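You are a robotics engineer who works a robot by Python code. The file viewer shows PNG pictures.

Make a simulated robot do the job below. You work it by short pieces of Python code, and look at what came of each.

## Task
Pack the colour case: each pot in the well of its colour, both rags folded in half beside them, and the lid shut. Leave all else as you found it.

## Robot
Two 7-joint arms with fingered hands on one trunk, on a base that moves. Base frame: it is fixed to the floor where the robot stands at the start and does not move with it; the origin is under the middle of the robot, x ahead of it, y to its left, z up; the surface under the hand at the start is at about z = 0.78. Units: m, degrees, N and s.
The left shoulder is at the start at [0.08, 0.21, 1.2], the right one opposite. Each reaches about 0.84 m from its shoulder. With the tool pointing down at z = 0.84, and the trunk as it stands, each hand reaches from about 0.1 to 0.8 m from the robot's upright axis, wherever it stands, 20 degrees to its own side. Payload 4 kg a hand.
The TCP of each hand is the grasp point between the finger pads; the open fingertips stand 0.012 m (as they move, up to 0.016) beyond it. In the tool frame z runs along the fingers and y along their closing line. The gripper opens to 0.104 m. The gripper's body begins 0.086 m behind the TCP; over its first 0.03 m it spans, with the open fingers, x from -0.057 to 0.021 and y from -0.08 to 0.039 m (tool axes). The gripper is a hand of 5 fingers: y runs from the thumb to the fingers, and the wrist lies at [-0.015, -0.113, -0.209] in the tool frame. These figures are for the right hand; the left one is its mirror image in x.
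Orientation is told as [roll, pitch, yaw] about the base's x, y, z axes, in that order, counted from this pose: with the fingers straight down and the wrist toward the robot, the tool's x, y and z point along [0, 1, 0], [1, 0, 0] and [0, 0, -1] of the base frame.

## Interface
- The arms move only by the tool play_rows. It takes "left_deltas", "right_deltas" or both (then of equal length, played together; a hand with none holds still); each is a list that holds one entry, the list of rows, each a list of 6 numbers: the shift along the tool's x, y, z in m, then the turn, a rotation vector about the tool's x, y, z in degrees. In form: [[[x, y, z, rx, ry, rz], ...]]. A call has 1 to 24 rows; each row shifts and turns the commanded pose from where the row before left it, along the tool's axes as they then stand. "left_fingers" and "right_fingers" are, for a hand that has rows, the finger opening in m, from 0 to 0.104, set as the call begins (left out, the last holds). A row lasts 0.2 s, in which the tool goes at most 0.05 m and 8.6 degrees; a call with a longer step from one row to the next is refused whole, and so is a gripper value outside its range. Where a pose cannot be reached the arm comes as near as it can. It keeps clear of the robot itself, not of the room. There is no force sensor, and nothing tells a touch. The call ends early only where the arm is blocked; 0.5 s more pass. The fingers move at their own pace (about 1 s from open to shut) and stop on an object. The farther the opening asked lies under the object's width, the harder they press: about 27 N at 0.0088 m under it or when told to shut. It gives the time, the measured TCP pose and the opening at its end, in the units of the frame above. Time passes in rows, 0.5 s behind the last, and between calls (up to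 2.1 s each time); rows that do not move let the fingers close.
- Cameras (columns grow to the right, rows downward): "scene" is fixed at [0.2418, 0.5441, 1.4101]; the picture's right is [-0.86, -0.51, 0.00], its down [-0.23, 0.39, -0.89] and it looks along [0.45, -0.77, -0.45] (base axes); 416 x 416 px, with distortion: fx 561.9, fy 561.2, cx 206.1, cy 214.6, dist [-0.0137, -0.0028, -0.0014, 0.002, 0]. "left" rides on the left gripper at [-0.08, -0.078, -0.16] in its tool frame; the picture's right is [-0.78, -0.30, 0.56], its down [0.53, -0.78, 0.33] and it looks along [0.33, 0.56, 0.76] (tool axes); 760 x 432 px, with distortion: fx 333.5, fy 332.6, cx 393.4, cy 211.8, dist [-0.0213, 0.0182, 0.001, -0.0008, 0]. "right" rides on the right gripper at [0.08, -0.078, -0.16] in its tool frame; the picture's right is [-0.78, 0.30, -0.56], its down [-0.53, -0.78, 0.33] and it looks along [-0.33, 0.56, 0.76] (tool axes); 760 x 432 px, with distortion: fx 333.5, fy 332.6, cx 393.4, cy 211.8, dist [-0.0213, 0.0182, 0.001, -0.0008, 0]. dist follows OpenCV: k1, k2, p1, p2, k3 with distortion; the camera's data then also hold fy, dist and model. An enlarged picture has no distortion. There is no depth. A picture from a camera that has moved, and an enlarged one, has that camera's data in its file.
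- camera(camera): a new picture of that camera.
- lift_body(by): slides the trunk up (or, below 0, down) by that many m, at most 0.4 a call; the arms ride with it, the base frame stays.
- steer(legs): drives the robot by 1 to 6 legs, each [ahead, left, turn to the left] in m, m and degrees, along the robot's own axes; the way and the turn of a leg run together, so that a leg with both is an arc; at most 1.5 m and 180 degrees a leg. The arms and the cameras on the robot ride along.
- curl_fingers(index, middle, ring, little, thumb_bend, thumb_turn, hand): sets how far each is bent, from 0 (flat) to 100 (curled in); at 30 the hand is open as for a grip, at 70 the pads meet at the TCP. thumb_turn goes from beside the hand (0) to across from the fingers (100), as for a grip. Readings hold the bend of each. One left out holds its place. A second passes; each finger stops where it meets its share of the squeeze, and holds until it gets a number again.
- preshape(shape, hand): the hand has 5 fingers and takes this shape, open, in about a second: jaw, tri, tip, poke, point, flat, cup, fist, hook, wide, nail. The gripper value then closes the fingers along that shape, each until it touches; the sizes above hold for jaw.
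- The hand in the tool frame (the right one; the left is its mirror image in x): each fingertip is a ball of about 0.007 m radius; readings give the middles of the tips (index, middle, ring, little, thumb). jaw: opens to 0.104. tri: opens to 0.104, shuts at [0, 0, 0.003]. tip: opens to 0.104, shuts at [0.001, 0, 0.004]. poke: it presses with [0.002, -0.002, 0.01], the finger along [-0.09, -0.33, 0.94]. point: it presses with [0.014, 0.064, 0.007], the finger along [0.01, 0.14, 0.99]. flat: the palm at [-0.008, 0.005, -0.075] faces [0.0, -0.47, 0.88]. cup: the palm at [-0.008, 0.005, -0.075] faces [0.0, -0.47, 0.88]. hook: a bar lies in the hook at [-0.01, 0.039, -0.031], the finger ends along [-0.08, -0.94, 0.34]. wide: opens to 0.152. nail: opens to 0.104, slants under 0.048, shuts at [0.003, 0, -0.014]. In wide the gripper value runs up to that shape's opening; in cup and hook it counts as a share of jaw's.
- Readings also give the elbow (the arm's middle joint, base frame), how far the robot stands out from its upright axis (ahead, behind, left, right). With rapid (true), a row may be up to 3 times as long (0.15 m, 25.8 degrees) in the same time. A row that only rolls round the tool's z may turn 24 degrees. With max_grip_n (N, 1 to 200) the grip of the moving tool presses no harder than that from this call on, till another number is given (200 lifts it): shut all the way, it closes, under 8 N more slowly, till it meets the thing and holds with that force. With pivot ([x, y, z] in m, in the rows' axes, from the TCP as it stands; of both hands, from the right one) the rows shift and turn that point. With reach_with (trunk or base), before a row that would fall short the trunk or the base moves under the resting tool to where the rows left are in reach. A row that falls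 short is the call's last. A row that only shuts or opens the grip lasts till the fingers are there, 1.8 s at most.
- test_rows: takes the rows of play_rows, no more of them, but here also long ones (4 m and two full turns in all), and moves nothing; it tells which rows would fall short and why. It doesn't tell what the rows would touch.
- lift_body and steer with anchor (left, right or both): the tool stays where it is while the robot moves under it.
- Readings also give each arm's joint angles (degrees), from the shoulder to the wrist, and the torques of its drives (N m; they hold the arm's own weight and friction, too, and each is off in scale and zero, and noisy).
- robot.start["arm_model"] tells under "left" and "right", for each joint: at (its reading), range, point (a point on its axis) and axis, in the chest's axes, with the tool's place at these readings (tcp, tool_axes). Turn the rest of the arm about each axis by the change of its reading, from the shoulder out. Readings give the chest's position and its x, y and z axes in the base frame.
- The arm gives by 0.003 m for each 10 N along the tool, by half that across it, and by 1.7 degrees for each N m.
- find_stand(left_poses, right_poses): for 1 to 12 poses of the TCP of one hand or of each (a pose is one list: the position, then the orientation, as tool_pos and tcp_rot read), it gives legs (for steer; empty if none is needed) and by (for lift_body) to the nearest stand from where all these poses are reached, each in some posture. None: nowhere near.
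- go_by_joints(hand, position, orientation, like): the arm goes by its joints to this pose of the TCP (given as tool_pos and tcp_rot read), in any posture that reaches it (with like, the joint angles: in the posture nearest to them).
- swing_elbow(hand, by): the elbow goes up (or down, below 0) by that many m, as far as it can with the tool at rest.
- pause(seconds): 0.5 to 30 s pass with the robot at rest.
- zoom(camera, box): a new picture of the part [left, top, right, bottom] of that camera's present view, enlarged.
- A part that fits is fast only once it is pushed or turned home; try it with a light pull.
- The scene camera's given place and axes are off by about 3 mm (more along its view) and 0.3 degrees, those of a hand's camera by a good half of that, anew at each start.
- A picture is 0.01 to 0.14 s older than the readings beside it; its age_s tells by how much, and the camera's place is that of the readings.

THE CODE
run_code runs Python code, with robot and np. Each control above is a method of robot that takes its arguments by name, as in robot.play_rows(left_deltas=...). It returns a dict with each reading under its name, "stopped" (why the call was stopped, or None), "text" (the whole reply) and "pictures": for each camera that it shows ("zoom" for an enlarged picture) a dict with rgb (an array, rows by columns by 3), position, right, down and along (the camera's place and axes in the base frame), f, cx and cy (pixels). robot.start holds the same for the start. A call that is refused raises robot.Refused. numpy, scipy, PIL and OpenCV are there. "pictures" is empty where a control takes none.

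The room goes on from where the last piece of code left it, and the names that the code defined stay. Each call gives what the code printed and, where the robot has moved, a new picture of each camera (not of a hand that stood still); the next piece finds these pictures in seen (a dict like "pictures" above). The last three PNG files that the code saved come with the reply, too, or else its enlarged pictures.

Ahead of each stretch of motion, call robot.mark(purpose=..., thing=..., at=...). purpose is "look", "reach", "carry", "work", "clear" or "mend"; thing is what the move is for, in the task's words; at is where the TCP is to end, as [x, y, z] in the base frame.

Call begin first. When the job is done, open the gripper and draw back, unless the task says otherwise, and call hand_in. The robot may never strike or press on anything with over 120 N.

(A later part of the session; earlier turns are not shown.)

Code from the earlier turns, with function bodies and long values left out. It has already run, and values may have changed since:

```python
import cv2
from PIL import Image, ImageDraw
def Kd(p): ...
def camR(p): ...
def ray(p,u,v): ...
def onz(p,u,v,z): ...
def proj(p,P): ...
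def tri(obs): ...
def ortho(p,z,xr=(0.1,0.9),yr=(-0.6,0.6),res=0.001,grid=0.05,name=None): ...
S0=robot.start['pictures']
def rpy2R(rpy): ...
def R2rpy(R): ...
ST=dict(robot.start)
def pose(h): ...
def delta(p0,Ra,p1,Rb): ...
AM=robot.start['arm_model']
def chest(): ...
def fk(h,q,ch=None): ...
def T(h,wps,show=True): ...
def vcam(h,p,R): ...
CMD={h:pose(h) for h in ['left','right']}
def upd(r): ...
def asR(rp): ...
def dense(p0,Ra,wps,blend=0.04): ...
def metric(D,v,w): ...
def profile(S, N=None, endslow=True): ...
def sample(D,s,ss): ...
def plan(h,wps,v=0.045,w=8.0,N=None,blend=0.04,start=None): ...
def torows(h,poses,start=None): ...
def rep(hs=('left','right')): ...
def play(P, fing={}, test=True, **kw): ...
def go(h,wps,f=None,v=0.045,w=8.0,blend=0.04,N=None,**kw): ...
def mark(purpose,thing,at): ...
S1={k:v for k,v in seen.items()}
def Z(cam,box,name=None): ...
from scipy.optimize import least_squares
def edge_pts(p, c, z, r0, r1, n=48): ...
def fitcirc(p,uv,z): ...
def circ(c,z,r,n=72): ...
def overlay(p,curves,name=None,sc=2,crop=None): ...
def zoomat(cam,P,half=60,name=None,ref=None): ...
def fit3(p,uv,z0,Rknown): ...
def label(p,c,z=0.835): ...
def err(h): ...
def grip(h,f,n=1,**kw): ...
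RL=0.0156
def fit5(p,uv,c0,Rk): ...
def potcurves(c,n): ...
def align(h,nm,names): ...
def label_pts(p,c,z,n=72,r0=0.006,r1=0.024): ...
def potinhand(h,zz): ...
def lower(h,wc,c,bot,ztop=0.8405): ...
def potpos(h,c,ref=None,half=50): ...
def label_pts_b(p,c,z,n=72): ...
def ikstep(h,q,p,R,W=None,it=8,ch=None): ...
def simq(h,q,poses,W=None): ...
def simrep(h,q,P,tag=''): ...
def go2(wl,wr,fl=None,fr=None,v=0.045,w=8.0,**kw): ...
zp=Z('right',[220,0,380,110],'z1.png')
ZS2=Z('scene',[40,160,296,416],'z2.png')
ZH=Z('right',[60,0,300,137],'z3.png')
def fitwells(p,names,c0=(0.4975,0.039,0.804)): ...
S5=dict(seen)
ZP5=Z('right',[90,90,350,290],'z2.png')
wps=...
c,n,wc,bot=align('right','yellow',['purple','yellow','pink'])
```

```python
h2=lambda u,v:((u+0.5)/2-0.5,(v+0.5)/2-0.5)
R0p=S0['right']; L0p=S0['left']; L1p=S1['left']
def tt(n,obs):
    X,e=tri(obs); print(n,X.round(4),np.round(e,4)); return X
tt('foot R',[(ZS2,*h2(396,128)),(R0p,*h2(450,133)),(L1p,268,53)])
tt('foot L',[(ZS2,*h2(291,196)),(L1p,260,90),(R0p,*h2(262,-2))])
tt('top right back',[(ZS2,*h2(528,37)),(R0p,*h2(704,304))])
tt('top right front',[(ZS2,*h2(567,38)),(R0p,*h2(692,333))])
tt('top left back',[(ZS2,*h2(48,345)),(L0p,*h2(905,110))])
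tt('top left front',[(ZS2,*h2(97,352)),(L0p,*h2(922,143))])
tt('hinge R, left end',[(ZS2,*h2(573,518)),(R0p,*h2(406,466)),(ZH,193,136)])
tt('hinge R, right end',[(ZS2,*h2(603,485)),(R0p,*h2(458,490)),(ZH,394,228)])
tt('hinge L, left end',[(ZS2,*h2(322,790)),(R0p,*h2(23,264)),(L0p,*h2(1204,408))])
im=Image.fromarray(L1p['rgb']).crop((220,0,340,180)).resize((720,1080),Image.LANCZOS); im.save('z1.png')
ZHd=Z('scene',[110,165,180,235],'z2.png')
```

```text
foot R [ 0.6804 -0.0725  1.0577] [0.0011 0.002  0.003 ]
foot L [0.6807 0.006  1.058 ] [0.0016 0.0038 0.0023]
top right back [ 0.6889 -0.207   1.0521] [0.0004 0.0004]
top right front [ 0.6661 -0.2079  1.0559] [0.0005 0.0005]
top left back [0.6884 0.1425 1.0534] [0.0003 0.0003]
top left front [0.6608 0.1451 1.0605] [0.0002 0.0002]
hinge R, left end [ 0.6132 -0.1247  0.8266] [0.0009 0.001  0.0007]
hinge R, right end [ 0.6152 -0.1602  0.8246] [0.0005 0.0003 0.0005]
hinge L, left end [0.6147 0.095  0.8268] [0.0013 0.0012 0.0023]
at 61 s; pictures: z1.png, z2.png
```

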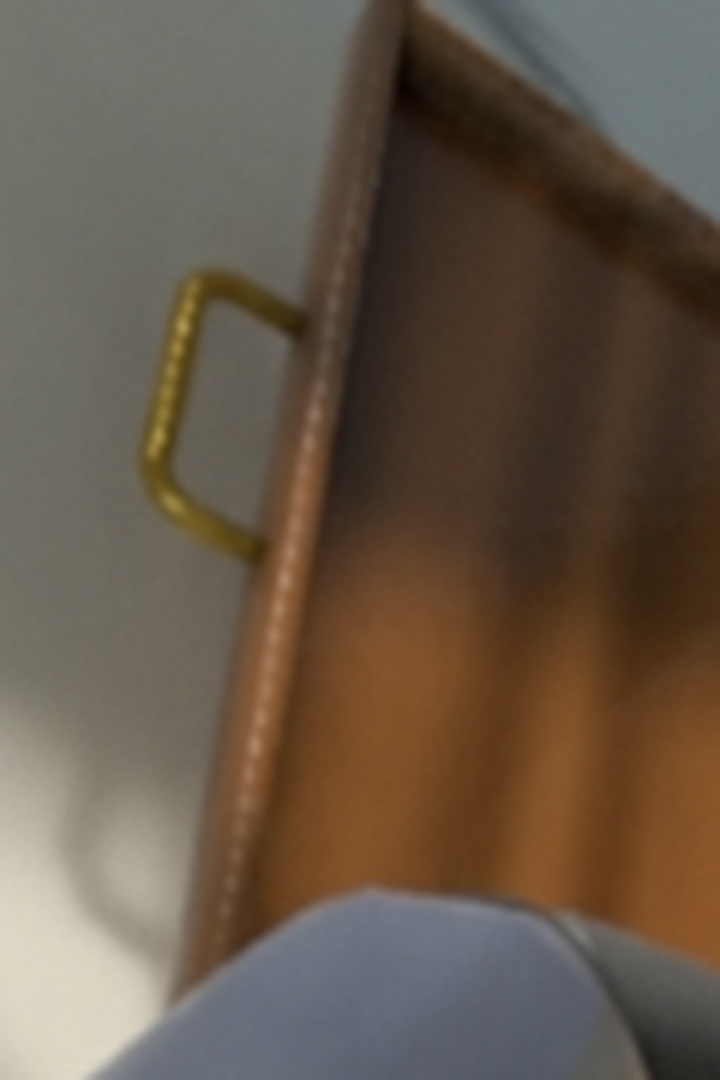

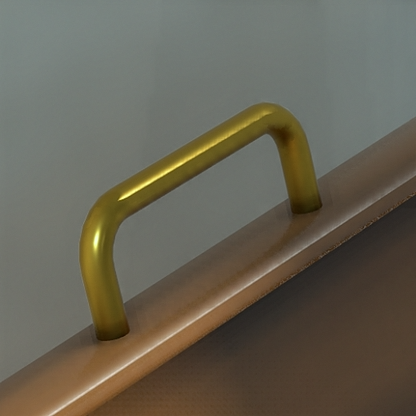

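```python
def handsph(h,w=0.06):
    yt=w/2+0.007; d=yt-0.037; S=[]
    def chain(pts,n=3):
        for a,b in zip(pts[:-1],pts[1:]):
            for f in np.linspace(0,1,n,endpoint=False): S.append(np.array(a)*(1-f)+np.array(b)*f)
        S.append(np.array(pts[-1]))
    chain([(0.012,0.026,-0.078,0.012),(0.01,0.044+0.5*d,-0.04,0.010),(0.009,0.043+0.8*d,-0.015,0.009),(0.009,yt,0.004,0.007)])
    chain([(-0.008,0.027,-0.078,0.012),(-0.009,0.051+0.5*d,-0.04,0.010),(-0.009,0.047+0.8*d,-0.015,0.009),(-0.009,yt,0.004,0.007)])
    chain([(-0.028,0.024,-0.08,0.012),(-0.027,0.028,-0.03,0.010),(-0.026,0.002,-0.03,0.009),(-0.025,-0.007,-0.055,0.007)])
    chain([(-0.046,0.018,-0.085,0.012),(-0.044,0.022,-0.045,0.010),(-0.04,0.0,-0.042,0.009),(-0.036,-0.008,-0.062,0.007)])
    chain([(0.0,-0.045,-0.105,0.02),(0.0,-0.046+-0.3*d,-0.065,0.018),(0,-yt-0.008,-0.025,0.011),(0,-yt,0.003,0.008)])
    for x in (0.004,-0.018,-0.04): chain([(x,0.015,-0.088,0.018),(x*0.7-0.005,-0.045,-0.118,0.022)])
    chain([(-0.015,-0.055,-0.13,0.036),(-0.015,-0.085,-0.172,0.04)])
    chain([(0.02,-0.085,-0.165,0.015),(0.08,-0.084,-0.168,0.026)])
    S=np.array(S)
    if h=='left': S[:,0]*=-1
    return S
def armsph(h,q,w=0.06,ch=None):
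    p,R,pts,ax=fk(h,q,ch); H=handsph(h,w); out=[np.c_[H[:,:3]@R.T+p,H[:,3]]]; A=[]
    for s in (-0.015,0.015): A.append([*(pts[5]+ax[5]*s),0.05]); A.append([*(pts[3]+ax[3]*s),0.065])
    for f in np.linspace(0,1,6): A.append([*(pts[4]*(1-f)+pts[5]*f),0.048]); A.append([*(pts[2]*(1-f)+pts[3]*f),0.06])
    A.append([*pts[4],0.058])
    return np.vstack(out+[np.array(A)])
def drawsph(p,S,name,sc=2):
    im=cv2.resize(p['rgb'],None,fx=sc,fy=sc,interpolation=cv2.INTER_CUBIC)
    for s in S:
        u,v=(proj(p,s[:3])[0]+0.5)*sc; d=(s[:3]-p['position'])@p['along']
        if u>-3000: cv2.circle(im,(int(u),int(v)),int(s[3]*p['f']/d*sc),(255,255,0),1,cv2.LINE_AA)
    Image.fromarray(im).save(name)
zs=Z('scene',[176,176,416,416])
drawsph(zs,armsph('right',ST['right_joint angles'],0.04),'z1.png',3)
drawsph(S5['scene'],armsph('right',[-23.4,58.8,66.8,71.8,-38.5,-64.8,-30.3],0.064),'z2.png',3)
HG=np.array([0.6145,0,0.826]); A0=101.
def lidpt(u,t,y,ang=A0):
    a=np.radians(ang); return np.array([HG[0]-u*np.cos(a)+t*np.sin(a),y,HG[2]+u*np.sin(a)+t*np.cos(a)])
for X in ([0.6804,-0.0725,1.0577],[0.6889,-0.207,1.0521],[0.6608,0.145,1.0605]):
    d=np.array(X)-HG; a=np.radians(A0); print('u,t',(-d[0]*np.cos(a)+d[2]*np.sin(a)).round(4),(d[0]*np.sin(a)+d[2]*np.cos(a)).round(4))
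overlay(ZHd,[np.array([lidpt(0.239,0.018,0.006),lidpt(0.239+hh,0.018,0.006),lidpt(0.239+hh,0.018,-0.0725),lidpt(0.239,0.018,-0.0725)]) for hh in (0.03,0.035,0.04)],'z3.png')
```

```text
u,t 0.24 0.0205
u,t 0.2361 0.0299
u,t 0.239 0.0007
at 61 s; pictures: z1.png, z2.png, z3.png
```

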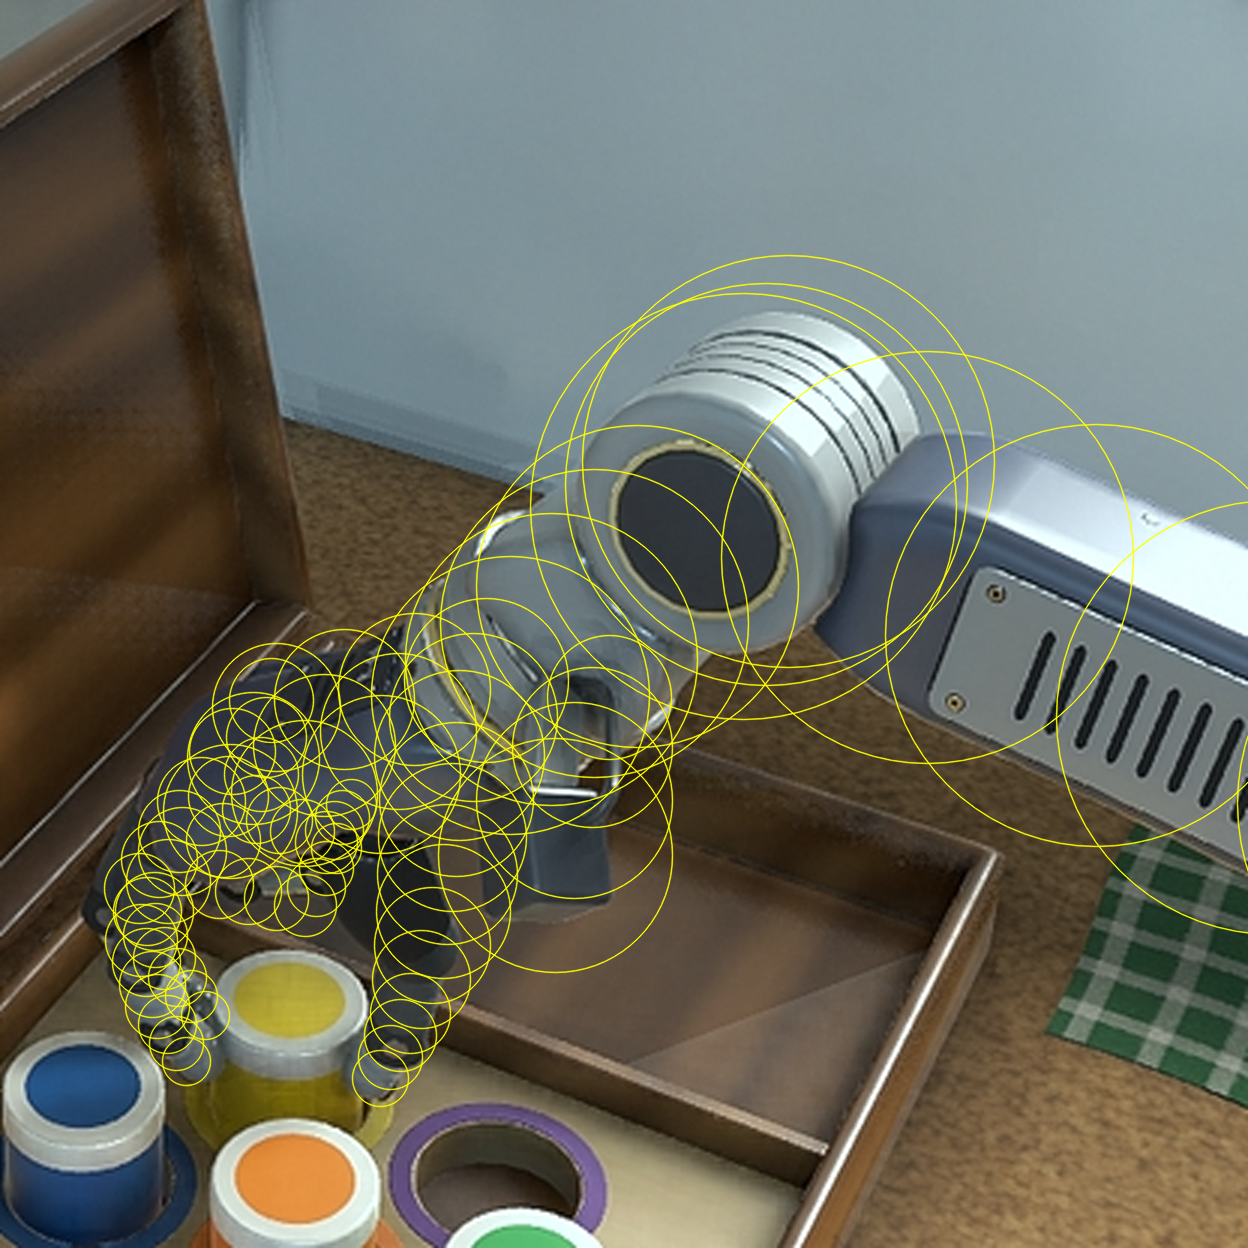

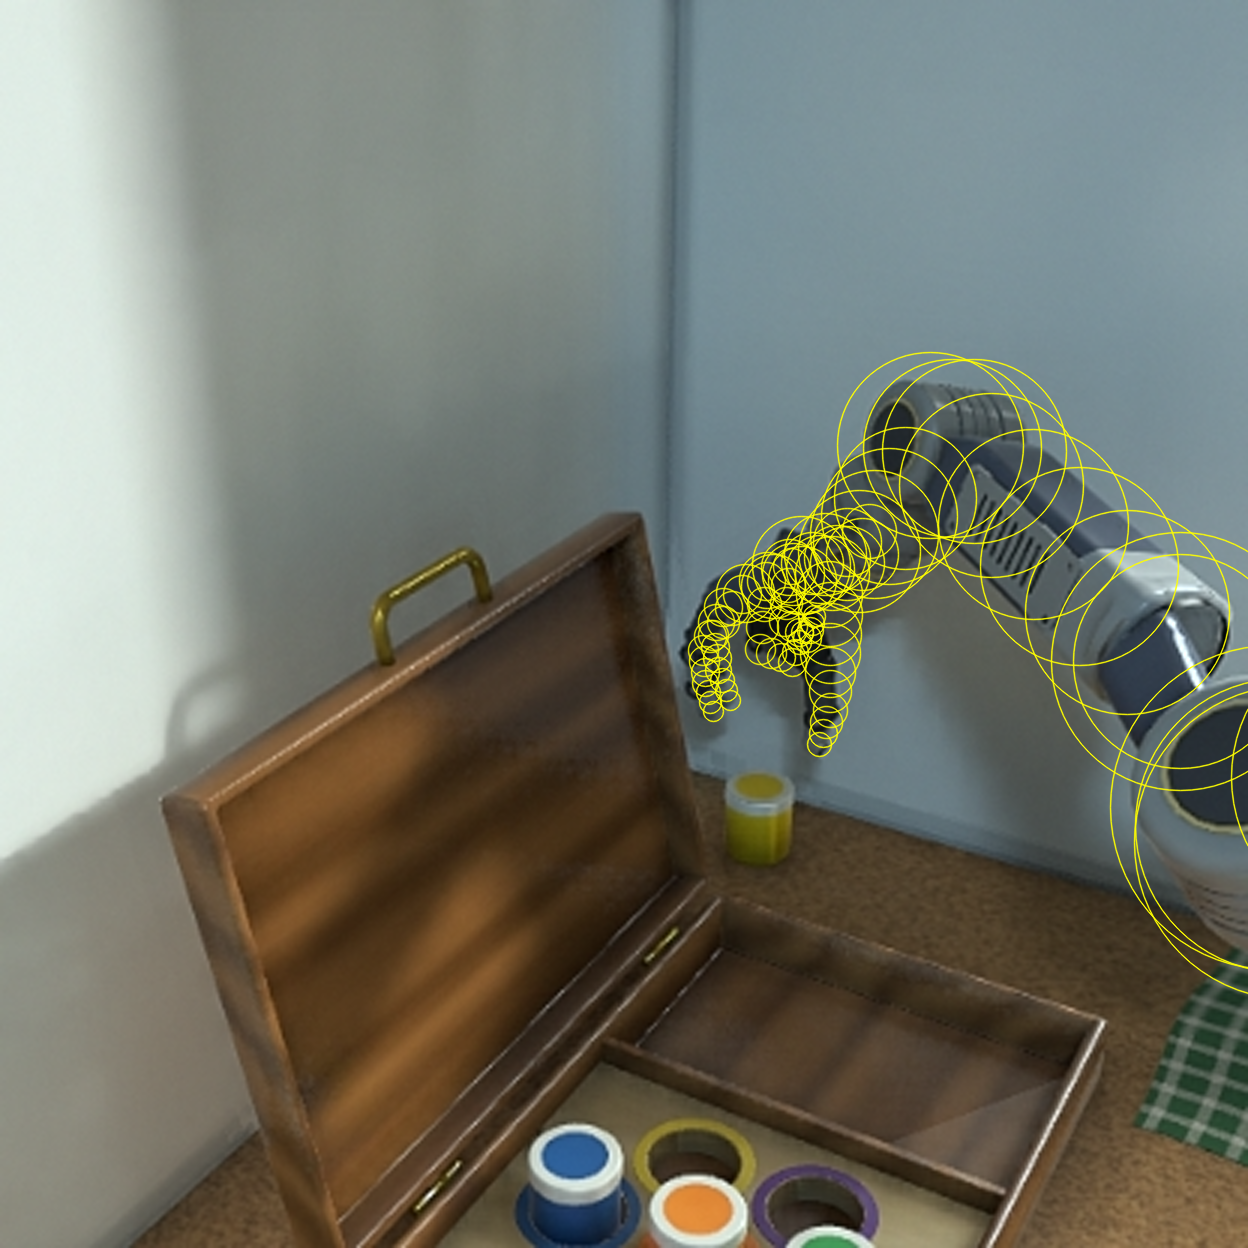

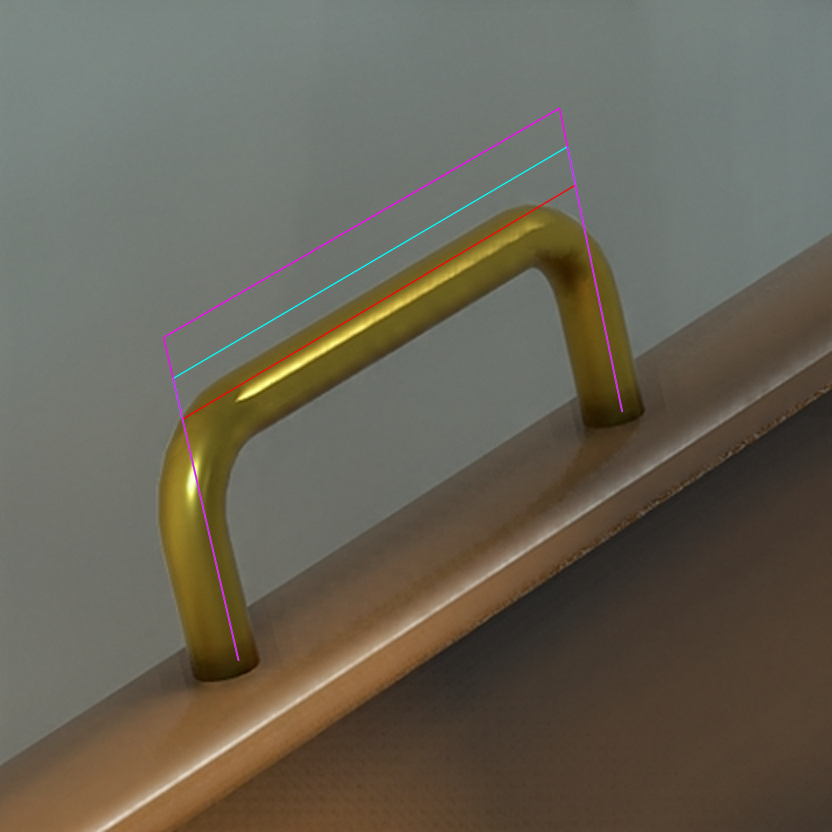

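```python
def handsph(h,w=0.06):
    yt=w/2+0.007; d=yt-0.037; S=[]
    def chain(pts,n=3):
        for a,b in zip(pts[:-1],pts[1:]):
            for f in np.linspace(0,1,n,endpoint=False): S.append(np.array(a)*(1-f)+np.array(b)*f)
        S.append(np.array(pts[-1]))
    chain([(0.012,0.03,-0.078,0.012),(0.01,0.051+0.45*d,-0.04,0.010),(0.009,0.047+0.75*d,-0.015,0.009),(0.009,yt,0.004,0.007)])
    chain([(-0.008,0.03,-0.078,0.012),(-0.009,0.055+0.45*d,-0.04,0.010),(-0.009,0.05+0.75*d,-0.015,0.009),(-0.009,yt,0.004,0.007)])
    chain([(-0.028,0.026,-0.08,0.012),(-0.027,0.03,-0.03,0.010),(-0.026,0.002,-0.03,0.009),(-0.025,-0.007,-0.055,0.007)])
    chain([(-0.046,0.02,-0.085,0.012),(-0.044,0.024,-0.045,0.010),(-0.04,0.0,-0.042,0.009),(-0.036,-0.008,-0.062,0.007)])
    chain([(0.0,-0.04,-0.105,0.02),(0.0,-0.041-0.3*d,-0.065,0.018),(0,-yt-0.006,-0.025,0.011),(0,-yt,0.003,0.008)])
    for x in (0.004,-0.018,-0.04): chain([(x,0.018,-0.088,0.018),(x*0.7-0.005,-0.045,-0.118,0.022)])
    chain([(-0.015,-0.055,-0.13,0.036),(-0.015,-0.085,-0.172,0.04)])
    chain([(0.02,-0.085,-0.165,0.015),(0.08,-0.084,-0.168,0.023)])
    S=np.array(S)
    if h=='left': S[:,0]*=-1
    return S
def boxd(P,lo,hi):
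    d=np.maximum(np.array(lo)-P,P-np.array(hi)); return np.linalg.norm(np.maximum(d,0),axis=1)+np.minimum(d.max(1),0)
def envd(S,ang):
    P=S[:,:3]; r=S[:,3]; a=np.radians(ang); D=P-HG
    L=np.c_[-D[:,0]*np.cos(a)+D[:,2]*np.sin(a),P[:,1],D[:,0]*np.sin(a)+D[:,2]*np.cos(a)]
    o={'back':0.749-P[:,0],'right':P[:,1]+0.386,'table':np.where(P[:,0]>0.07,P[:,2]-0.783,1),'case':boxd(P,(0.377,-0.208,0.78),(0.612,0.145,0.825)),'lid':boxd(L,(0.002,-0.208,0),(0.239,0.145,0.031))}
    return {k:round(float((v-r).min()),3) for k,v in o.items()}
def armarm(A,B): return round(float((np.linalg.norm(A[:,None,:3]-B[None,:,:3],axis=2)-A[:,None,3]-B[None,:,3]).min()),3)
def handat(h,p,R,w):
    H=handsph(h,w); S=np.c_[H[:,:3]@R.T+p,H[:,3]]
    return np.vstack([S,[*(p+R@np.array([-0.015 if h=='right' else 0.015,-0.113,-0.209])),0.055]])
# purple pot position from the visible part of its label
for p,px in ((zp,[(364,66),(373,82),(379,102),(376,120),(366,132),(350,137),(336,137)]),(ZP5,[(422,86),(427,98),(428,112),(423,127),(414,138),(402,144),(392,145)])):
    P=np.array([onz(p,u,v,0.8345) for u,v in px])[:,:2]
    r=least_squares(lambda x:np.linalg.norm(P-x,axis=1)-RL,[0.70,-0.2]); print('purple',r.x.round(4),np.abs(r.fun).max())
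PP=np.array([0.701,-0.202,0.824])
for ang in (101,10):
  res=[]
  for yaw in range(-90,91,15):
    for pit in (0,-6,-12,-20):
        for roll in range(-30,31,6):
            e=envd(handat('right',PP,rpy2R([roll,pit,yaw]),0.06),ang); res.append((min(e.values()),roll,pit,yaw,e))
  res.sort(key=lambda x:-x[0]+0.00015*abs(x[1])+0.0003*abs(x[2]))
  print(ang); [print(x) for x in res[:8]]
```

```text
purple [ 0.6996 -0.2027] 0.00012680425797496897
purple [ 0.7027 -0.2024] 0.00032241593158547147
101
(-0.001, -6, 0, 90, {'back': -0.001, 'right': 0.016, 'table': 0.029, 'case': 0.071, 'lid': 0.004})
(-0.003, 0, -12, 45, {'back': -0.003, 'right': 0.01, 'table': 0.022, 'case': 0.053, 'lid': 0.001})
(-0.005, -12, 0, 90, {'back': 0.004, 'right': 0.016, 'table': 0.028, 'case': 0.068, 'lid': -0.005})
(-0.006, -6, 0, 75, {'back': -0.006, 'right': 0.022, 'table': 0.029, 'case': 0.075, 'lid': 0.002})
(-0.003, -6, -12, 60, {'back': -0.002, 'right': -0.001, 'table': 0.022, 'case': 0.062, 'lid': -0.003})
(-0.005, -6, -6, 60, {'back': -0.005, 'right': 0.016, 'table': 0.026, 'case': 0.063, 'lid': -0.0})
(-0.005, -6, -6, 75, {'back': -0.005, 'right': 0.001, 'table': 0.026, 'case': 0.075, 'lid': 0.002})
(-0.005, -6, -6, 90, {'back': -0.001, 'right': -0.005, 'table': 0.026, 'case': 0.071, 'lid': 0.006})
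10
(0.022, 18, 0, -75, {'back': 0.022, 'right': 0.115, 'table': 0.027, 'case': 0.039, 'lid': 0.024})
(0.022, 18, -6, -75, {'back': 0.022, 'right': 0.119, 'table': 0.026, 'case': 0.038, 'lid': 0.023})
(0.02, 24, 0, -75, {'back': 0.022, 'right': 0.115, 'table': 0.027, 'case': 0.034, 'lid': 0.02})
(0.022, 18, -12, -75, {'back': 0.022, 'right': 0.124, 'table': 0.023, 'case': 0.037, 'lid': 0.022})
(0.018, 24, -6, -75, {'back': 0.022, 'right': 0.118, 'table': 0.026, 'case': 0.034, 'lid': 0.018})
(0.017, -30, 0, 75, {'back': 0.017, 'right': 0.044, 'table': 0.026, 'case': 0.059, 'lid': 0.036})
(0.016, -24, 0, 90, {'back': 0.016, 'right': 0.016, 'table': 0.027, 'case': 0.061, 'lid': 0.04})
(0.018, -30, -6, 75, {'back': 0.018, 'right': 0.025, 'table': 0.027, 'case': 0.057, 'lid': 0.035})
at 61 s; pictures: none, as the robot has not moved
```

```python
def family(h,q,p,R,n=60,step=4.0):
    # postures of the arm for one tool pose, by walking along the self-motion
    out=[]; q0=simq(h,q,plan(h,[(p,R)],start=fk(h,q)[:2],v=0.02,w=4))[-1]; rg=np.array(AM[h]['range'])
    for sg in (1,-1):
        q=q0.copy(); prev=None; seq=[]
        for i in range(n):
            pc,Rc,pts,ax=fk(h,q); J=np.vstack([np.cross(ax,pc-pts).T,ax.T]); nv=np.linalg.svd(J)[2][-1]
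            nv=nv*sg if prev is None else nv*np.sign(nv@prev)
            if prev is None and nv[2]*sg<0: nv=-nv
            prev=nv; q=ikstep(h,q+nv*step,p,R)
            if (q<rg[:,0]).any() or (q>rg[:,1]).any() or np.linalg.norm(fk(h,q)[0]-p)>0.001: break
            seq.append(q.copy())
        out=(seq[::-1]+[q0]) if sg==1 else out+seq
    return out
def barpose(ang,rp,y=-0.033,dz=0.005):
    R=rpy2R(rp); return lidpt(0.268,0.019,y,ang)+R@np.array([0,0,dz]),R
RPL=[0,-16,-10]
pb,Rb=barpose(101,RPL)
wl=[([0.36,0.17,1.0],[0,-5,-65],0.08),([0.58,0.0,1.14],[0,-16,-18],0.05),(pb-Rb[:,2]*0.045,Rb,0.02),(pb,Rb)]
P=plan('left',wl); qL=simrep('left',ST['left_joint angles'],P,'to handle')
print(min((min(envd(armsph('left',x,0.03),101).values()),i) for i,x in enumerate(simq('left',ST['left_joint angles'],P))),envd(armsph('left',qL,0.03),101))
QA={}
for a in (90,75,60,45,30,20,12,0):
    qL=simq('left',qL,plan('left',[barpose(a,RPL)],start=fk('left',qL)[:2],v=0.02))[-1]; QA[a]=qL
    print(a,barpose(a,RPL)[0].round(3),qL.round(0),fk('left',qL)[2][3].round(3),fk('left',qL)[2][5].round(3),envd(armsph('left',qL,0.0),a))
RPP=[14,-3,-62]
for q in family('right',ST['right_joint angles'],PP,rpy2R(RPP))[::5]:
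    S=armsph('right',q,0.06); print(q.round(0),fk('right',q)[2][3].round(3),envd(S,12),armarm(S,armsph('left',QA[12],0)))
```

```text
to handle 15 q [  5.  85. -69.  62.  38. -67.  47.] elbow [0.373 0.256 1.164] min y of j4..j7 [0.256 0.17  0.01  0.001] min z 1.002 e 0.0
(0.004, 14) {'back': 0.017, 'right': 0.273, 'table': 0.281, 'case': 0.244, 'lid': 0.004}
90 [ 0.635 -0.033  1.089] [  9.  84. -70.  76.  37. -75.  53.] [0.369 0.275 1.162] [0.473 0.01  1.259] {'back': 0.074, 'right': 0.273, 'table': 0.293, 'case': 0.252, 'lid': 0.011}
75 [ 0.565 -0.033  1.085] [ 12.  82. -71.  92.  35. -85.  61.] [0.364 0.291 1.153] [0.403 0.01  1.255] {'back': 0.144, 'right': 0.273, 'table': 0.289, 'case': 0.247, 'lid': 0.013}
60 [ 0.498 -0.033  1.063] [ 13.  79. -74. 106.  32. -94.  70.] [0.359 0.295 1.137] [0.337 0.011 1.233] {'back': 0.211, 'right': 0.273, 'table': 0.267, 'case': 0.225, 'lid': 0.011}
45 [ 0.44  -0.033  1.024] [  12.   74.  -81.  116.   25. -100.   79.] [0.355 0.29  1.114] [0.278 0.011 1.194] {'back': 0.269, 'right': 0.273, 'table': 0.228, 'case': 0.186, 'lid': 0.01}
30 [ 0.393 -0.033  0.972] [  11.   68.  -92.  121.   16. -103.   88.] [0.346 0.283 1.085] [0.232 0.011 1.141] {'back': 0.316, 'right': 0.273, 'table': 0.176, 'case': 0.134, 'lid': 0.009}
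20 [ 0.371 -0.033  0.931] [  11.   63. -102.  121.    8. -103.   94.] [0.338 0.28  1.066] [0.209 0.011 1.101] {'back': 0.338, 'right': 0.273, 'table': 0.135, 'case': 0.094, 'lid': 0.005}
12 [ 0.358 -0.033  0.895] [  11.   59. -109.  119.    2. -101.   98.] [0.331 0.279 1.052] [0.196 0.011 1.065] {'back': 0.345, 'right': 0.273, 'table': 0.1, 'case': 0.062, 'lid': 0.003}
0 [ 0.348 -0.033  0.84 ] [  12.   55. -118.  113.   -4.  -96.  104.] [0.32  0.279 1.035] [0.186 0.011 1.01 ] {'back': 0.355, 'right': 0.273, 'table': 0.044, 'case': 0.017, 'lid': -0.002}
[ -27.   83.  128.   42. -162.  -32.   90.] [ 0.337 -0.06   1.175] {'back': 0.013, 'right': 0.119, 'table': 0.028, 'case': 0.047, 'lid': 0.03} 0.049
[ -29.   80.  118.   42. -146.  -34.   83.] [ 0.328 -0.05   1.155] {'back': 0.013, 'right': 0.119, 'table': 0.028, 'case': 0.047, 'lid': 0.03} 0.029
[ -31.   76.  108.   42. -131.  -37.   78.] [ 0.319 -0.043  1.132] {'back': 0.013, 'right': 0.119, 'table': 0.028, 'case': 0.047, 'lid': 0.03} 0.011
[ -32.   71.   96.   42. -116.  -40.   74.] [ 0.31  -0.042  1.106] {'back': 0.013, 'right': 0.119, 'table': 0.028, 'case': 0.047, 'lid': 0.03} -0.005
[ -32.   67.   84.   42. -102.  -45.   72.] [ 0.301 -0.048  1.079] {'back': 0.013, 'right': 0.119, 'table': 0.028, 'case': 0.047, 'lid': 0.03} -0.022
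[-30.  62.  71.  42. -89. -50.  71.] [ 0.294 -0.06   1.053] {'back': 0.013, 'right': 0.119, 'table': 0.028, 'case': 0.047, 'lid': 0.03} -0.026
[-28.  58.  57.  42. -76. -54.  72.] [ 0.288 -0.078  1.029] {'back': 0.013, 'right': 0.119, 'table': 0.028, 'case': 0.047, 'lid': 0.03} -0.037
[-24.  54.  42.  42. -65. -59.  74.] [ 0.286 -0.101  1.011] {'back': 0.013, 'right': 0.119, 'table': 0.028, 'case': 0.047, 'lid': 0.03} -0.036
[-19.  51.  27.  42. -54. -63.  77.] [ 0.285 -0.126  0.998] {'back': 0.013, 'right': 0.119, 'table': 0.028, 'case': 0.047, 'lid': 0.03} -0.021
[-14.  50.  11.  42. -44. -66.  80.] [ 0.287 -0.153  0.991] {'back': 0.013, 'right': 0.119, 'table': 0.028, 'case': 0.047, 'lid': 0.03} -0.001
[ -8.  50.  -4.  42. -33. -69.  84.] [ 0.291 -0.18   0.99 ] {'back': 0.013, 'right': 0.119, 'table': 0.028, 'case': 0.047, 'lid': 0.03} 0.017
[ -2.  51. -19.  42. -23. -71.  88.] [ 0.297 -0.207  0.994] {'back': 0.013, 'right': 0.1, 'table': 0.028, 'case': 0.047, 'lid': 0.03} 0.037
[  3.  53. -35.  42. -12. -73.  92.] [ 0.305 -0.232  1.004] {'back': 0.013, 'right': 0.077, 'table': 0.028, 'case': 0.047, 'lid': 0.03} 0.056
[  7.  56. -50.  42.  -1. -73.  97.] [ 0.315 -0.254  1.02 ] {'back': 0.013, 'right': 0.056, 'table': 0.028, 'case': 0.047, 'lid': 0.03} 0.073
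[ 10.  60. -64.  42.  10. -73. 102.] [ 0.325 -0.273  1.042] {'back': 0.013, 'right': 0.041, 'table': 0.028, 'case': 0.047, 'lid': 0.03} 0.087
[ 12.  65. -79.  42.  22. -71. 108.] [ 0.337 -0.285  1.068] {'back': 0.013, 'right': 0.032, 'table': 0.028, 'case': 0.047, 'lid': 0.03} 0.101
[ 13.  70. -93.  42.  34. -69. 113.] [ 0.349 -0.29   1.098] {'back': 0.013, 'right': 0.03, 'table': 0.028, 'case': 0.047, 'lid': 0.03} 0.111
[  12.   75. -106.   42.   46.  -66.  117.] [ 0.359 -0.287  1.129] {'back': 0.013, 'right': 0.031, 'table': 0.028, 'case': 0.047, 'lid': 0.03} 0.117
at 61 s; pictures: none, as the robot has not moved
```

```python
pr=CMD['right'][0]+[-0.01,0,0.08]; Rr=rpy2R([-4,0,10])
q1=simq('right',ST['right_joint angles'],plan('right',[(pr,Rr)],v=0.02))[-1]
PK=np.array([0.52,-0.295,0.93]); RK=rpy2R([0,0,-22])
wpp=[([0.63,-0.25,0.925],[8,-2,-45],0.05),(PP+[0,0,0.06],RPP,0.02),(PP,RPP)]
FAM=family('right',q1,PK,RK)
for q in FAM[::4]:
    qs=simq('right',q,plan('right',wpp,start=(PK,RK),v=0.02,w=4)); Ls=armsph('left',QA[12],0)
    lin=[q1+(q-q1)*f for f in np.linspace(0,1,21)]
    E=[envd(armsph('right',x,0.06),101) for x in lin]; e={k:min(x[k] for x in E) for k in E[0]}
    print(q.round(0),fk('right',q)[2][3].round(2),'-> elbow',fk('right',qs[-1])[2][3].round(2),min(armarm(armsph('right',x),Ls) for x in qs),'park',min(armarm(armsph('right',q),armsph('left',x,0)) for x in QA.values()),e)
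```

```text
[-19. 123. 143. 103. -57. -17. -92.] [ 0.3  -0.12  1.38] -> elbow [ 0.31 -0.04  1.11] 0.001 park 0.047 {'back': 0.115, 'right': 0.026, 'table': 0.112, 'case': 0.07, 'lid': 0.007}
[-25. 119. 135. 103. -61. -22. -82.] [ 0.3  -0.09  1.36] -> elbow [ 0.31 -0.04  1.11] 0.001 park 0.026 {'back': 0.116, 'right': 0.029, 'table': 0.112, 'case': 0.07, 'lid': 0.01}
[-30. 113. 126. 103. -63. -29. -74.] [ 0.3  -0.06  1.33] -> elbow [ 0.31 -0.04  1.11] 0.001 park -0.008 {'back': 0.118, 'right': 0.029, 'table': 0.112, 'case': 0.07, 'lid': 0.012}
[-35. 106. 118. 103. -62. -37. -66.] [ 0.3  -0.03  1.29] -> elbow [ 0.31 -0.04  1.11] -0.004 park -0.046 {'back': 0.12, 'right': 0.029, 'table': 0.112, 'case': 0.07, 'lid': 0.015}
[-39.  98. 110. 103. -60. -44. -60.] [ 0.3  -0.01  1.25] -> elbow [ 0.31 -0.04  1.1 ] -0.009 park -0.082 {'back': 0.123, 'right': 0.029, 'table': 0.112, 'case': 0.07, 'lid': 0.018}
[-41.  89. 102. 103. -57. -52. -53.] [0.29 0.   1.2 ] -> elbow [ 0.3  -0.04  1.09] -0.016 park -0.101 {'back': 0.128, 'right': 0.029, 'table': 0.112, 'case': 0.07, 'lid': 0.022}
[-43.  80.  95. 103. -53. -60. -47.] [0.28 0.01 1.15] -> elbow [ 0.3  -0.05  1.08] -0.022 park -0.09 {'back': 0.132, 'right': 0.029, 'table': 0.112, 'case': 0.07, 'lid': 0.026}
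[-43.  71.  88. 103. -49. -67. -40.] [ 0.27 -0.    1.1 ] -> elbow [ 0.3  -0.05  1.07] -0.05 park -0.099 {'back': 0.137, 'right': 0.029, 'table': 0.112, 'case': 0.07, 'lid': 0.029}
[-42.  62.  80. 103. -44. -74. -33.] [ 0.26 -0.02  1.05] -> elbow [ 0.29 -0.06  1.05] -0.071 park -0.088 {'back': 0.14, 'right': 0.029, 'table': 0.112, 'case': 0.07, 'lid': 0.031}
[-39.  53.  72. 103. -38. -79. -27.] [ 0.25 -0.05  1.01] -> elbow [ 0.29 -0.07  1.04] -0.07 park -0.072 {'back': 0.142, 'right': 0.029, 'table': 0.112, 'case': 0.07, 'lid': 0.033}
[-35.  46.  62. 103. -33. -84. -20.] [ 0.24 -0.08  0.98] -> elbow [ 0.29 -0.08  1.03] -0.072 park -0.062 {'back': 0.142, 'right': 0.029, 'table': 0.112, 'case': 0.07, 'lid': 0.032}
[-29.  39.  52. 103. -27. -88. -14.] [ 0.23 -0.11  0.96] -> elbow [ 0.29 -0.1   1.01] -0.062 park -0.062 {'back': 0.14, 'right': 0.029, 'table': 0.104, 'case': 0.07, 'lid': 0.031}
[-22.  35.  41. 103. -22. -91.  -8.] [ 0.22 -0.14  0.94] -> elbow [ 0.29 -0.11  1.  ] -0.044 park -0.041 {'back': 0.135, 'right': 0.029, 'table': 0.091, 'case': 0.07, 'lid': 0.027}
[-14.  32.  30. 103. -18. -92.  -3.] [ 0.21 -0.17  0.93] -> elbow [ 0.29 -0.13  1.  ] -0.026 park -0.014 {'back': 0.129, 'right': 0.029, 'table': 0.082, 'case': 0.07, 'lid': 0.023}
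[ -5.  30.  19. 103. -14. -94.   2.] [ 0.21 -0.19  0.93] -> elbow [ 0.29 -0.15  0.99] -0.008 park 0.011 {'back': 0.122, 'right': 0.029, 'table': 0.078, 'case': 0.07, 'lid': 0.019}
[  4.  29.   7. 103. -10. -95.   7.] [ 0.2  -0.22  0.93] -> elbow [ 0.29 -0.17  0.99] 0.007 park 0.035 {'back': 0.115, 'right': 0.029, 'table': 0.077, 'case': 0.07, 'lid': 0.014}
[ 13.  28.  -5. 103.  -6. -95.  11.] [ 0.2  -0.24  0.93] -> elbow [ 0.29 -0.18  0.99] 0.02 park 0.057 {'back': 0.108, 'right': 0.029, 'table': 0.077, 'case': 0.07, 'lid': 0.009}
[ 23.  29. -16. 103.  -2. -96.  15.] [ 0.2  -0.26  0.93] -> elbow [ 0.3  -0.2   0.99] 0.033 park 0.08 {'back': 0.101, 'right': 0.029, 'table': 0.078, 'case': 0.07, 'lid': 0.005}
[ 31.  31. -28. 103.   3. -96.  20.] [ 0.19 -0.29  0.93] -> elbow [ 0.3  -0.22  1.  ] 0.045 park 0.098 {'back': 0.094, 'right': 0.017, 'table': 0.081, 'case': 0.07, 'lid': 0.001}
[ 40.  34. -39. 103.   7. -95.  26.] [ 0.19 -0.32  0.94] -> elbow [ 0.31 -0.23  1.  ] 0.056 park 0.109 {'back': 0.085, 'right': -0.011, 'table': 0.088, 'case': 0.07, 'lid': -0.002}
[ 47.  38. -50. 103.  13. -94.  32.] [ 0.19 -0.35  0.96] -> elbow [ 0.31 -0.24  1.01] 0.066 park 0.109 {'back': 0.077, 'right': -0.041, 'table': 0.1, 'case': 0.07, 'lid': -0.003}
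[ 53.  44. -60. 103.  18. -92.  38.] [ 0.18 -0.38  0.98] -> elbow [ 0.32 -0.26  1.02] 0.075 park 0.109 {'back': 0.07, 'right': -0.072, 'table': 0.112, 'case': 0.07, 'lid': -0.0}
[ 58.  51. -69. 103.  25. -89.  45.] [ 0.18 -0.41  1.  ] -> elbow [ 0.32 -0.27  1.03] 0.082 park 0.11 {'back': 0.066, 'right': -0.102, 'table': 0.112, 'case': 0.07, 'lid': 0.002}
[ 61.  59. -78. 103.  31. -85.  53.] [ 0.18 -0.44  1.04] -> elbow [ 0.33 -0.28  1.05] 0.09 park 0.11 {'back': 0.065, 'right': -0.128, 'table': 0.112, 'case': 0.07, 'lid': 0.005}
at 61 s; pictures: none, as the robot has not moved
```

```python
pr=np.array([0.485,-0.06,0.915]); Rr=rpy2R([-2,0,5])
wr0=[(CMD['right'][0]+[0,0,0.05],[-4,0,12],0.025),(pr,Rr)]
q1=simq('right',ST['right_joint angles'],plan('right',wr0,v=0.02))[-1]
PK=np.array([0.505,-0.29,0.93]); RK=rpy2R([0,0,-22])
FAM=family('right',q1,PK,RK); qk=min(FAM,key=lambda q:abs(fk('right',q)[2][3][1]+0.272)+(fk('right',q)[2][3][2]>1.1))
lin=[q1+(qk-q1)*f for f in np.linspace(0,1,21)]
E=[envd(armsph('right',x,0.06),101) for x in lin]; print(q1.round(0),qk.round(0),{k:min(x[k] for x in E) for k in E[0]})
print(np.array([fk('right',x)[0] for x in lin[::4]]).round(3)); print(np.array([fk('right',x)[2][3] for x in lin[::4]]).round(3))
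print(min(armarm(armsph('right',x),armsph('left',ST['left_joint angles'])) for x in lin))
qs=simq('right',qk,plan('right',wpp,start=(PK,RK),v=0.02,w=4)); print(min(armarm(armsph('right',x),Ls) for x in qs))
```

```text
[-75.  48.  72. 105. -40. -78. -20.] [ 26.  28. -21. 107.  -1. -97.  17.] {'back': 0.13, 'right': 0.034, 'table': 0.074, 'case': 0.079, 'lid': 0.036}
[[ 0.485 -0.06   0.915]
 [ 0.541 -0.118  0.975]
 [ 0.565 -0.174  1.009]
 [ 0.565 -0.222  1.01 ]
 [ 0.545 -0.262  0.98 ]
 [ 0.505 -0.29   0.93 ]]
[[ 0.116  0.008  0.994]
 [ 0.18  -0.036  0.975]
 [ 0.219 -0.098  0.958]
 [ 0.231 -0.164  0.945]
 [ 0.217 -0.225  0.933]
 [ 0.184 -0.27   0.924]]
0.106
0.038
at 61 s; pictures: none, as the robot has not moved
```

```python
mark('clear','yellow pot',pr)
grip('right',0.06)
go('right',wr0)
mark('reach','purple pot',PK)
r=upd(robot.go_by_joints(hand='right',position=[float(x) for x in PK],orientation=[0,0,-22],like=[float(x) for x in qk])); print(r['stopped'])
CMD['right']=(PK.copy(),RK); rep(['right'])
P=plan('left',wl); print(robot.test_rows(left_deltas=[torows('left',P)])['text'])
T('left',[(P[-1])]+[barpose(a,RPL) for a in (90,75,60,45,30,20,12,0)])
```

```text
grip right 0.0603 [[0.0092, 0.0368, 0.0044], [-0.009, 0.0374, 0.004], [-0.0258, -0.0056, -0.0558], [-0.0362, -0.0079, -0.0618], [-0.0009, -0.0379, 0.0026]] [47.0, 47.0, 96.0, 96.0, 47.0, 100.0] None
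right pos [ 0.4834 -0.0582  0.9168] rpy [-1.9, 0.0, 4.9] w 0.0603 err [-0.0016  0.0018  0.0018] elbow [0.1115, 0.008, 0.9951] q [-76.6, 48.1, 73.2, 106.6, -40.2, -77.8, -19.6]
None
right pos [ 0.5049 -0.2912  0.9307] rpy [0.1, -0.1, -22.0] w 0.0603 err [-0.0001 -0.0012  0.0007] elbow [0.1849, -0.2683, 0.9271] q [25.6, 26.6, -19.8, 107.6, -1.4, -96.8, 16.5]
every row is in reach
left fingertips at the last pose, as now bent (base frame): [[0.723, -0.048, 1.09], [0.726, -0.032, 1.09], [0.668, -0.004, 1.133], [0.667, 0.007, 1.14], [0.646, -0.026, 1.068]]
left (array([ 0.34785725, -0.03323932,  0.84019369]), array([[ 1.73648178e-01,  9.46657971e-01,  2.71449805e-01],
       [ 9.84807753e-01, -1.66921342e-01, -4.78639245e-02],
       [-3.46944695e-18,  2.75637356e-01, -9.61261696e-01]])) every row is in reach
at 68 s; pictures: scene, right
```

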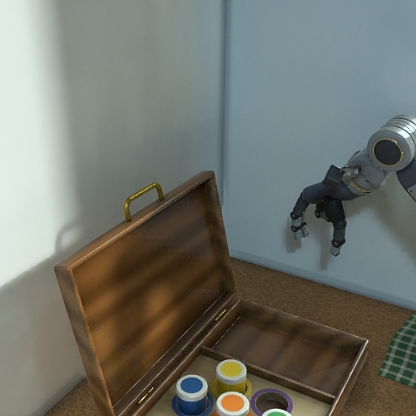

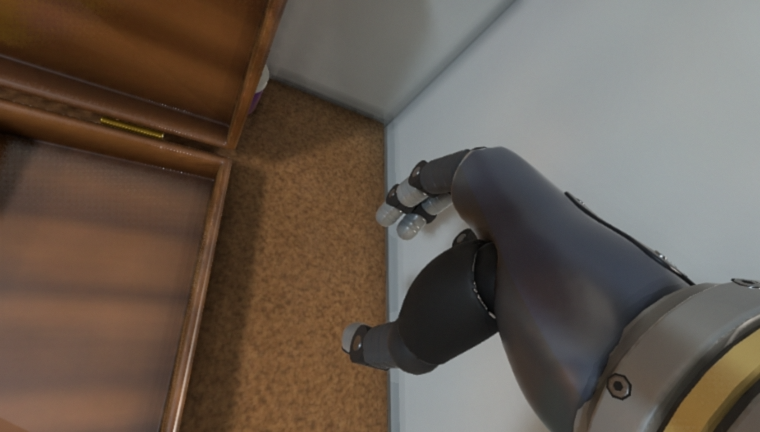

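```python
mark('reach','lid handle',pb)
go('left',wl[:2]+[(pb-Rb[:,2]*0.04,Rb)],f=0.034)
print(ST['left_fingertips'])
def handlecurve(ang): return np.array([lidpt(0.239,0.019,0.006,ang),lidpt(0.268,0.019,0.006,ang),lidpt(0.268,0.019,-0.0725,ang),lidpt(0.239,0.019,-0.0725,ang)])
zz=zoomat('left',pb,90); overlay(zz,[handlecurve(101)],'z1.png')
```

```text
left pos [ 0.6728 -0.0306  1.1207] rpy [-0.1, -15.8, -10.2] w 0.0333 err [-0.002   0.0007  0.0016] elbow [0.3753, 0.2611, 1.1876] q [6.4, 88.1, -66.9, 66.5, 40.5, -72.7, 46.4]
[[-0.0094, 0.0238, 0.0037], [0.0085, 0.0239, 0.0034], [0.0246, -0.0065, -0.0551], [0.0378, -0.0082, -0.062], [0.0, -0.025, 0.0027]]
at 72 s; pictures: scene, left, z1.png
```

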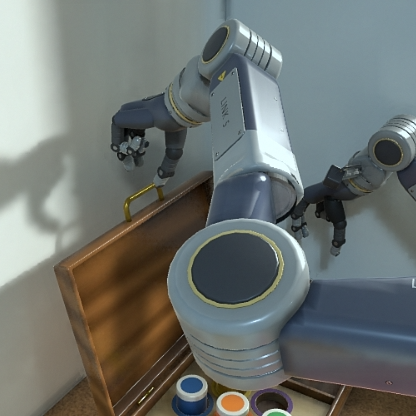

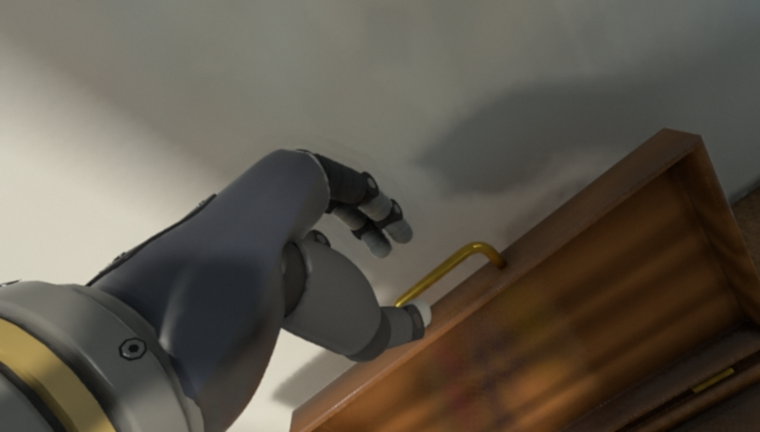

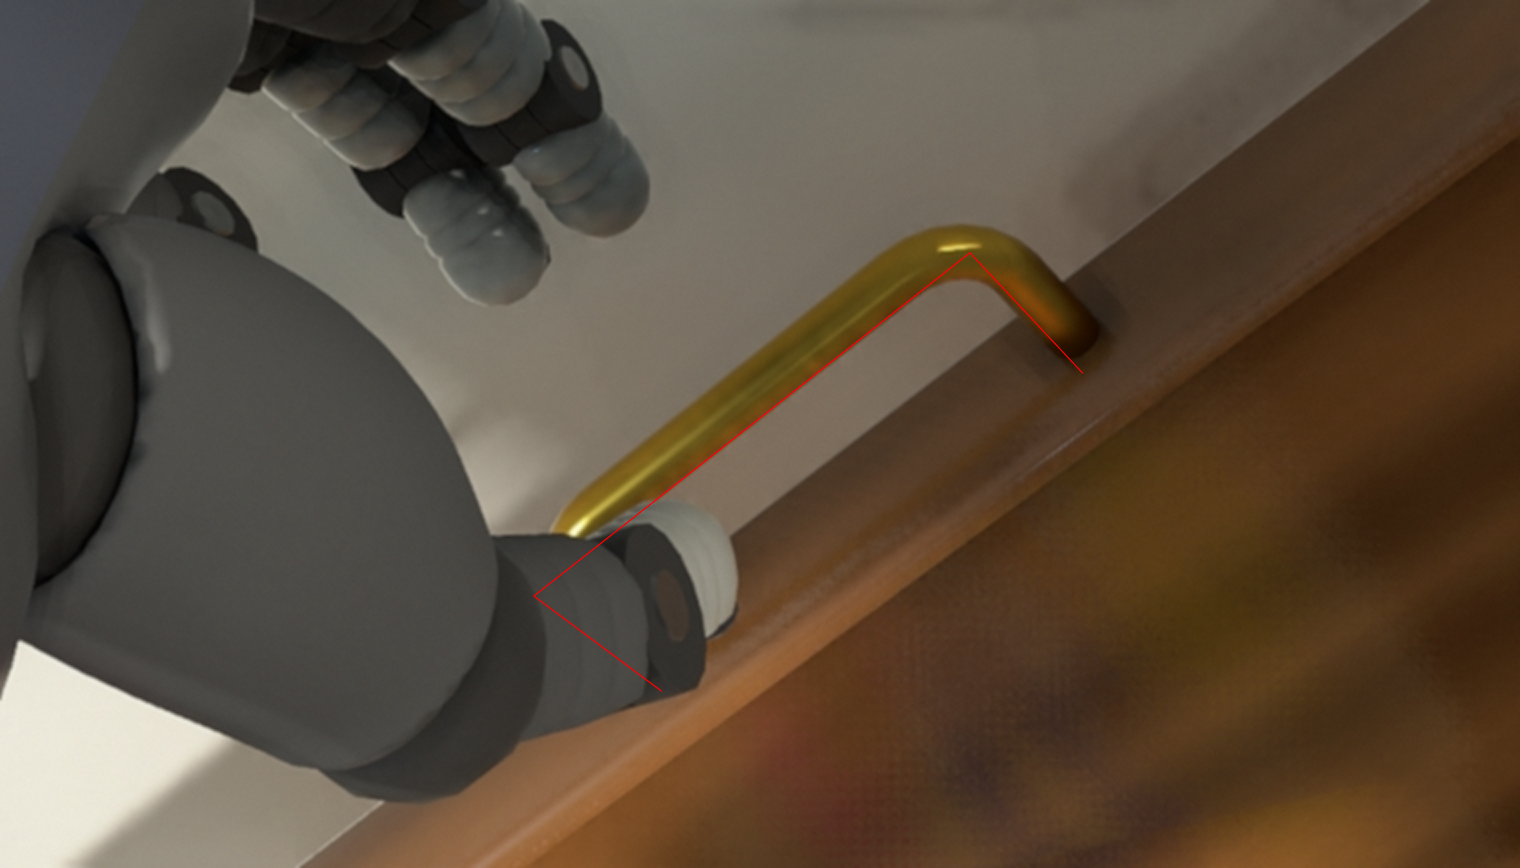

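```python
def barxz(obs):
    A=[];b=[]
    for p,u,v in obs:
        o,r=ray(p,u,v); n=np.array([r[2],-r[0]]); n/=np.linalg.norm(n); A.append(n); b.append(n@o[[0,2]])
    x=np.linalg.lstsq(np.array(A),np.array(b),rcond=None)[0]; return x,np.array(A)@x-np.array(b)
print(barxz([(zz,*h2(760,385)),(ZHd,*h2(380,321)),(R0p,*h2(400,35)),(L1p,220+172/6,370/6)]))
print(lidpt(0.268,0.019,0))
tt('foot R',[(zz,*h2(1072,332)),(ZHd,*h2(613,410)),(R0p,*h2(450,130))])
ZH2=Z('scene',[100,110,200,230],'z1.png')
p,R=pose('left'); tips=np.array(ST['left_fingertips'])@R.T+p
overlay(ZH2,[circ(t,t[2],0.007) for t in tips[[0,1,4]]]+[handlecurve(101)],'z1.png')
overlay(zz,[circ(t,t[2],0.007) for t in tips[[0,1,4]]],'z2.png')
```

```text
(array([0.68701616, 1.08284133]), array([ 0.00299126, -0.00113328, -0.00280954,  0.00099989]))
[0.68428773 0.         1.08545071]
foot R [ 0.6813 -0.0738  1.0573] [0.0031 0.0017 0.0019]
at 72 s; pictures: z1.png, z2.png
```

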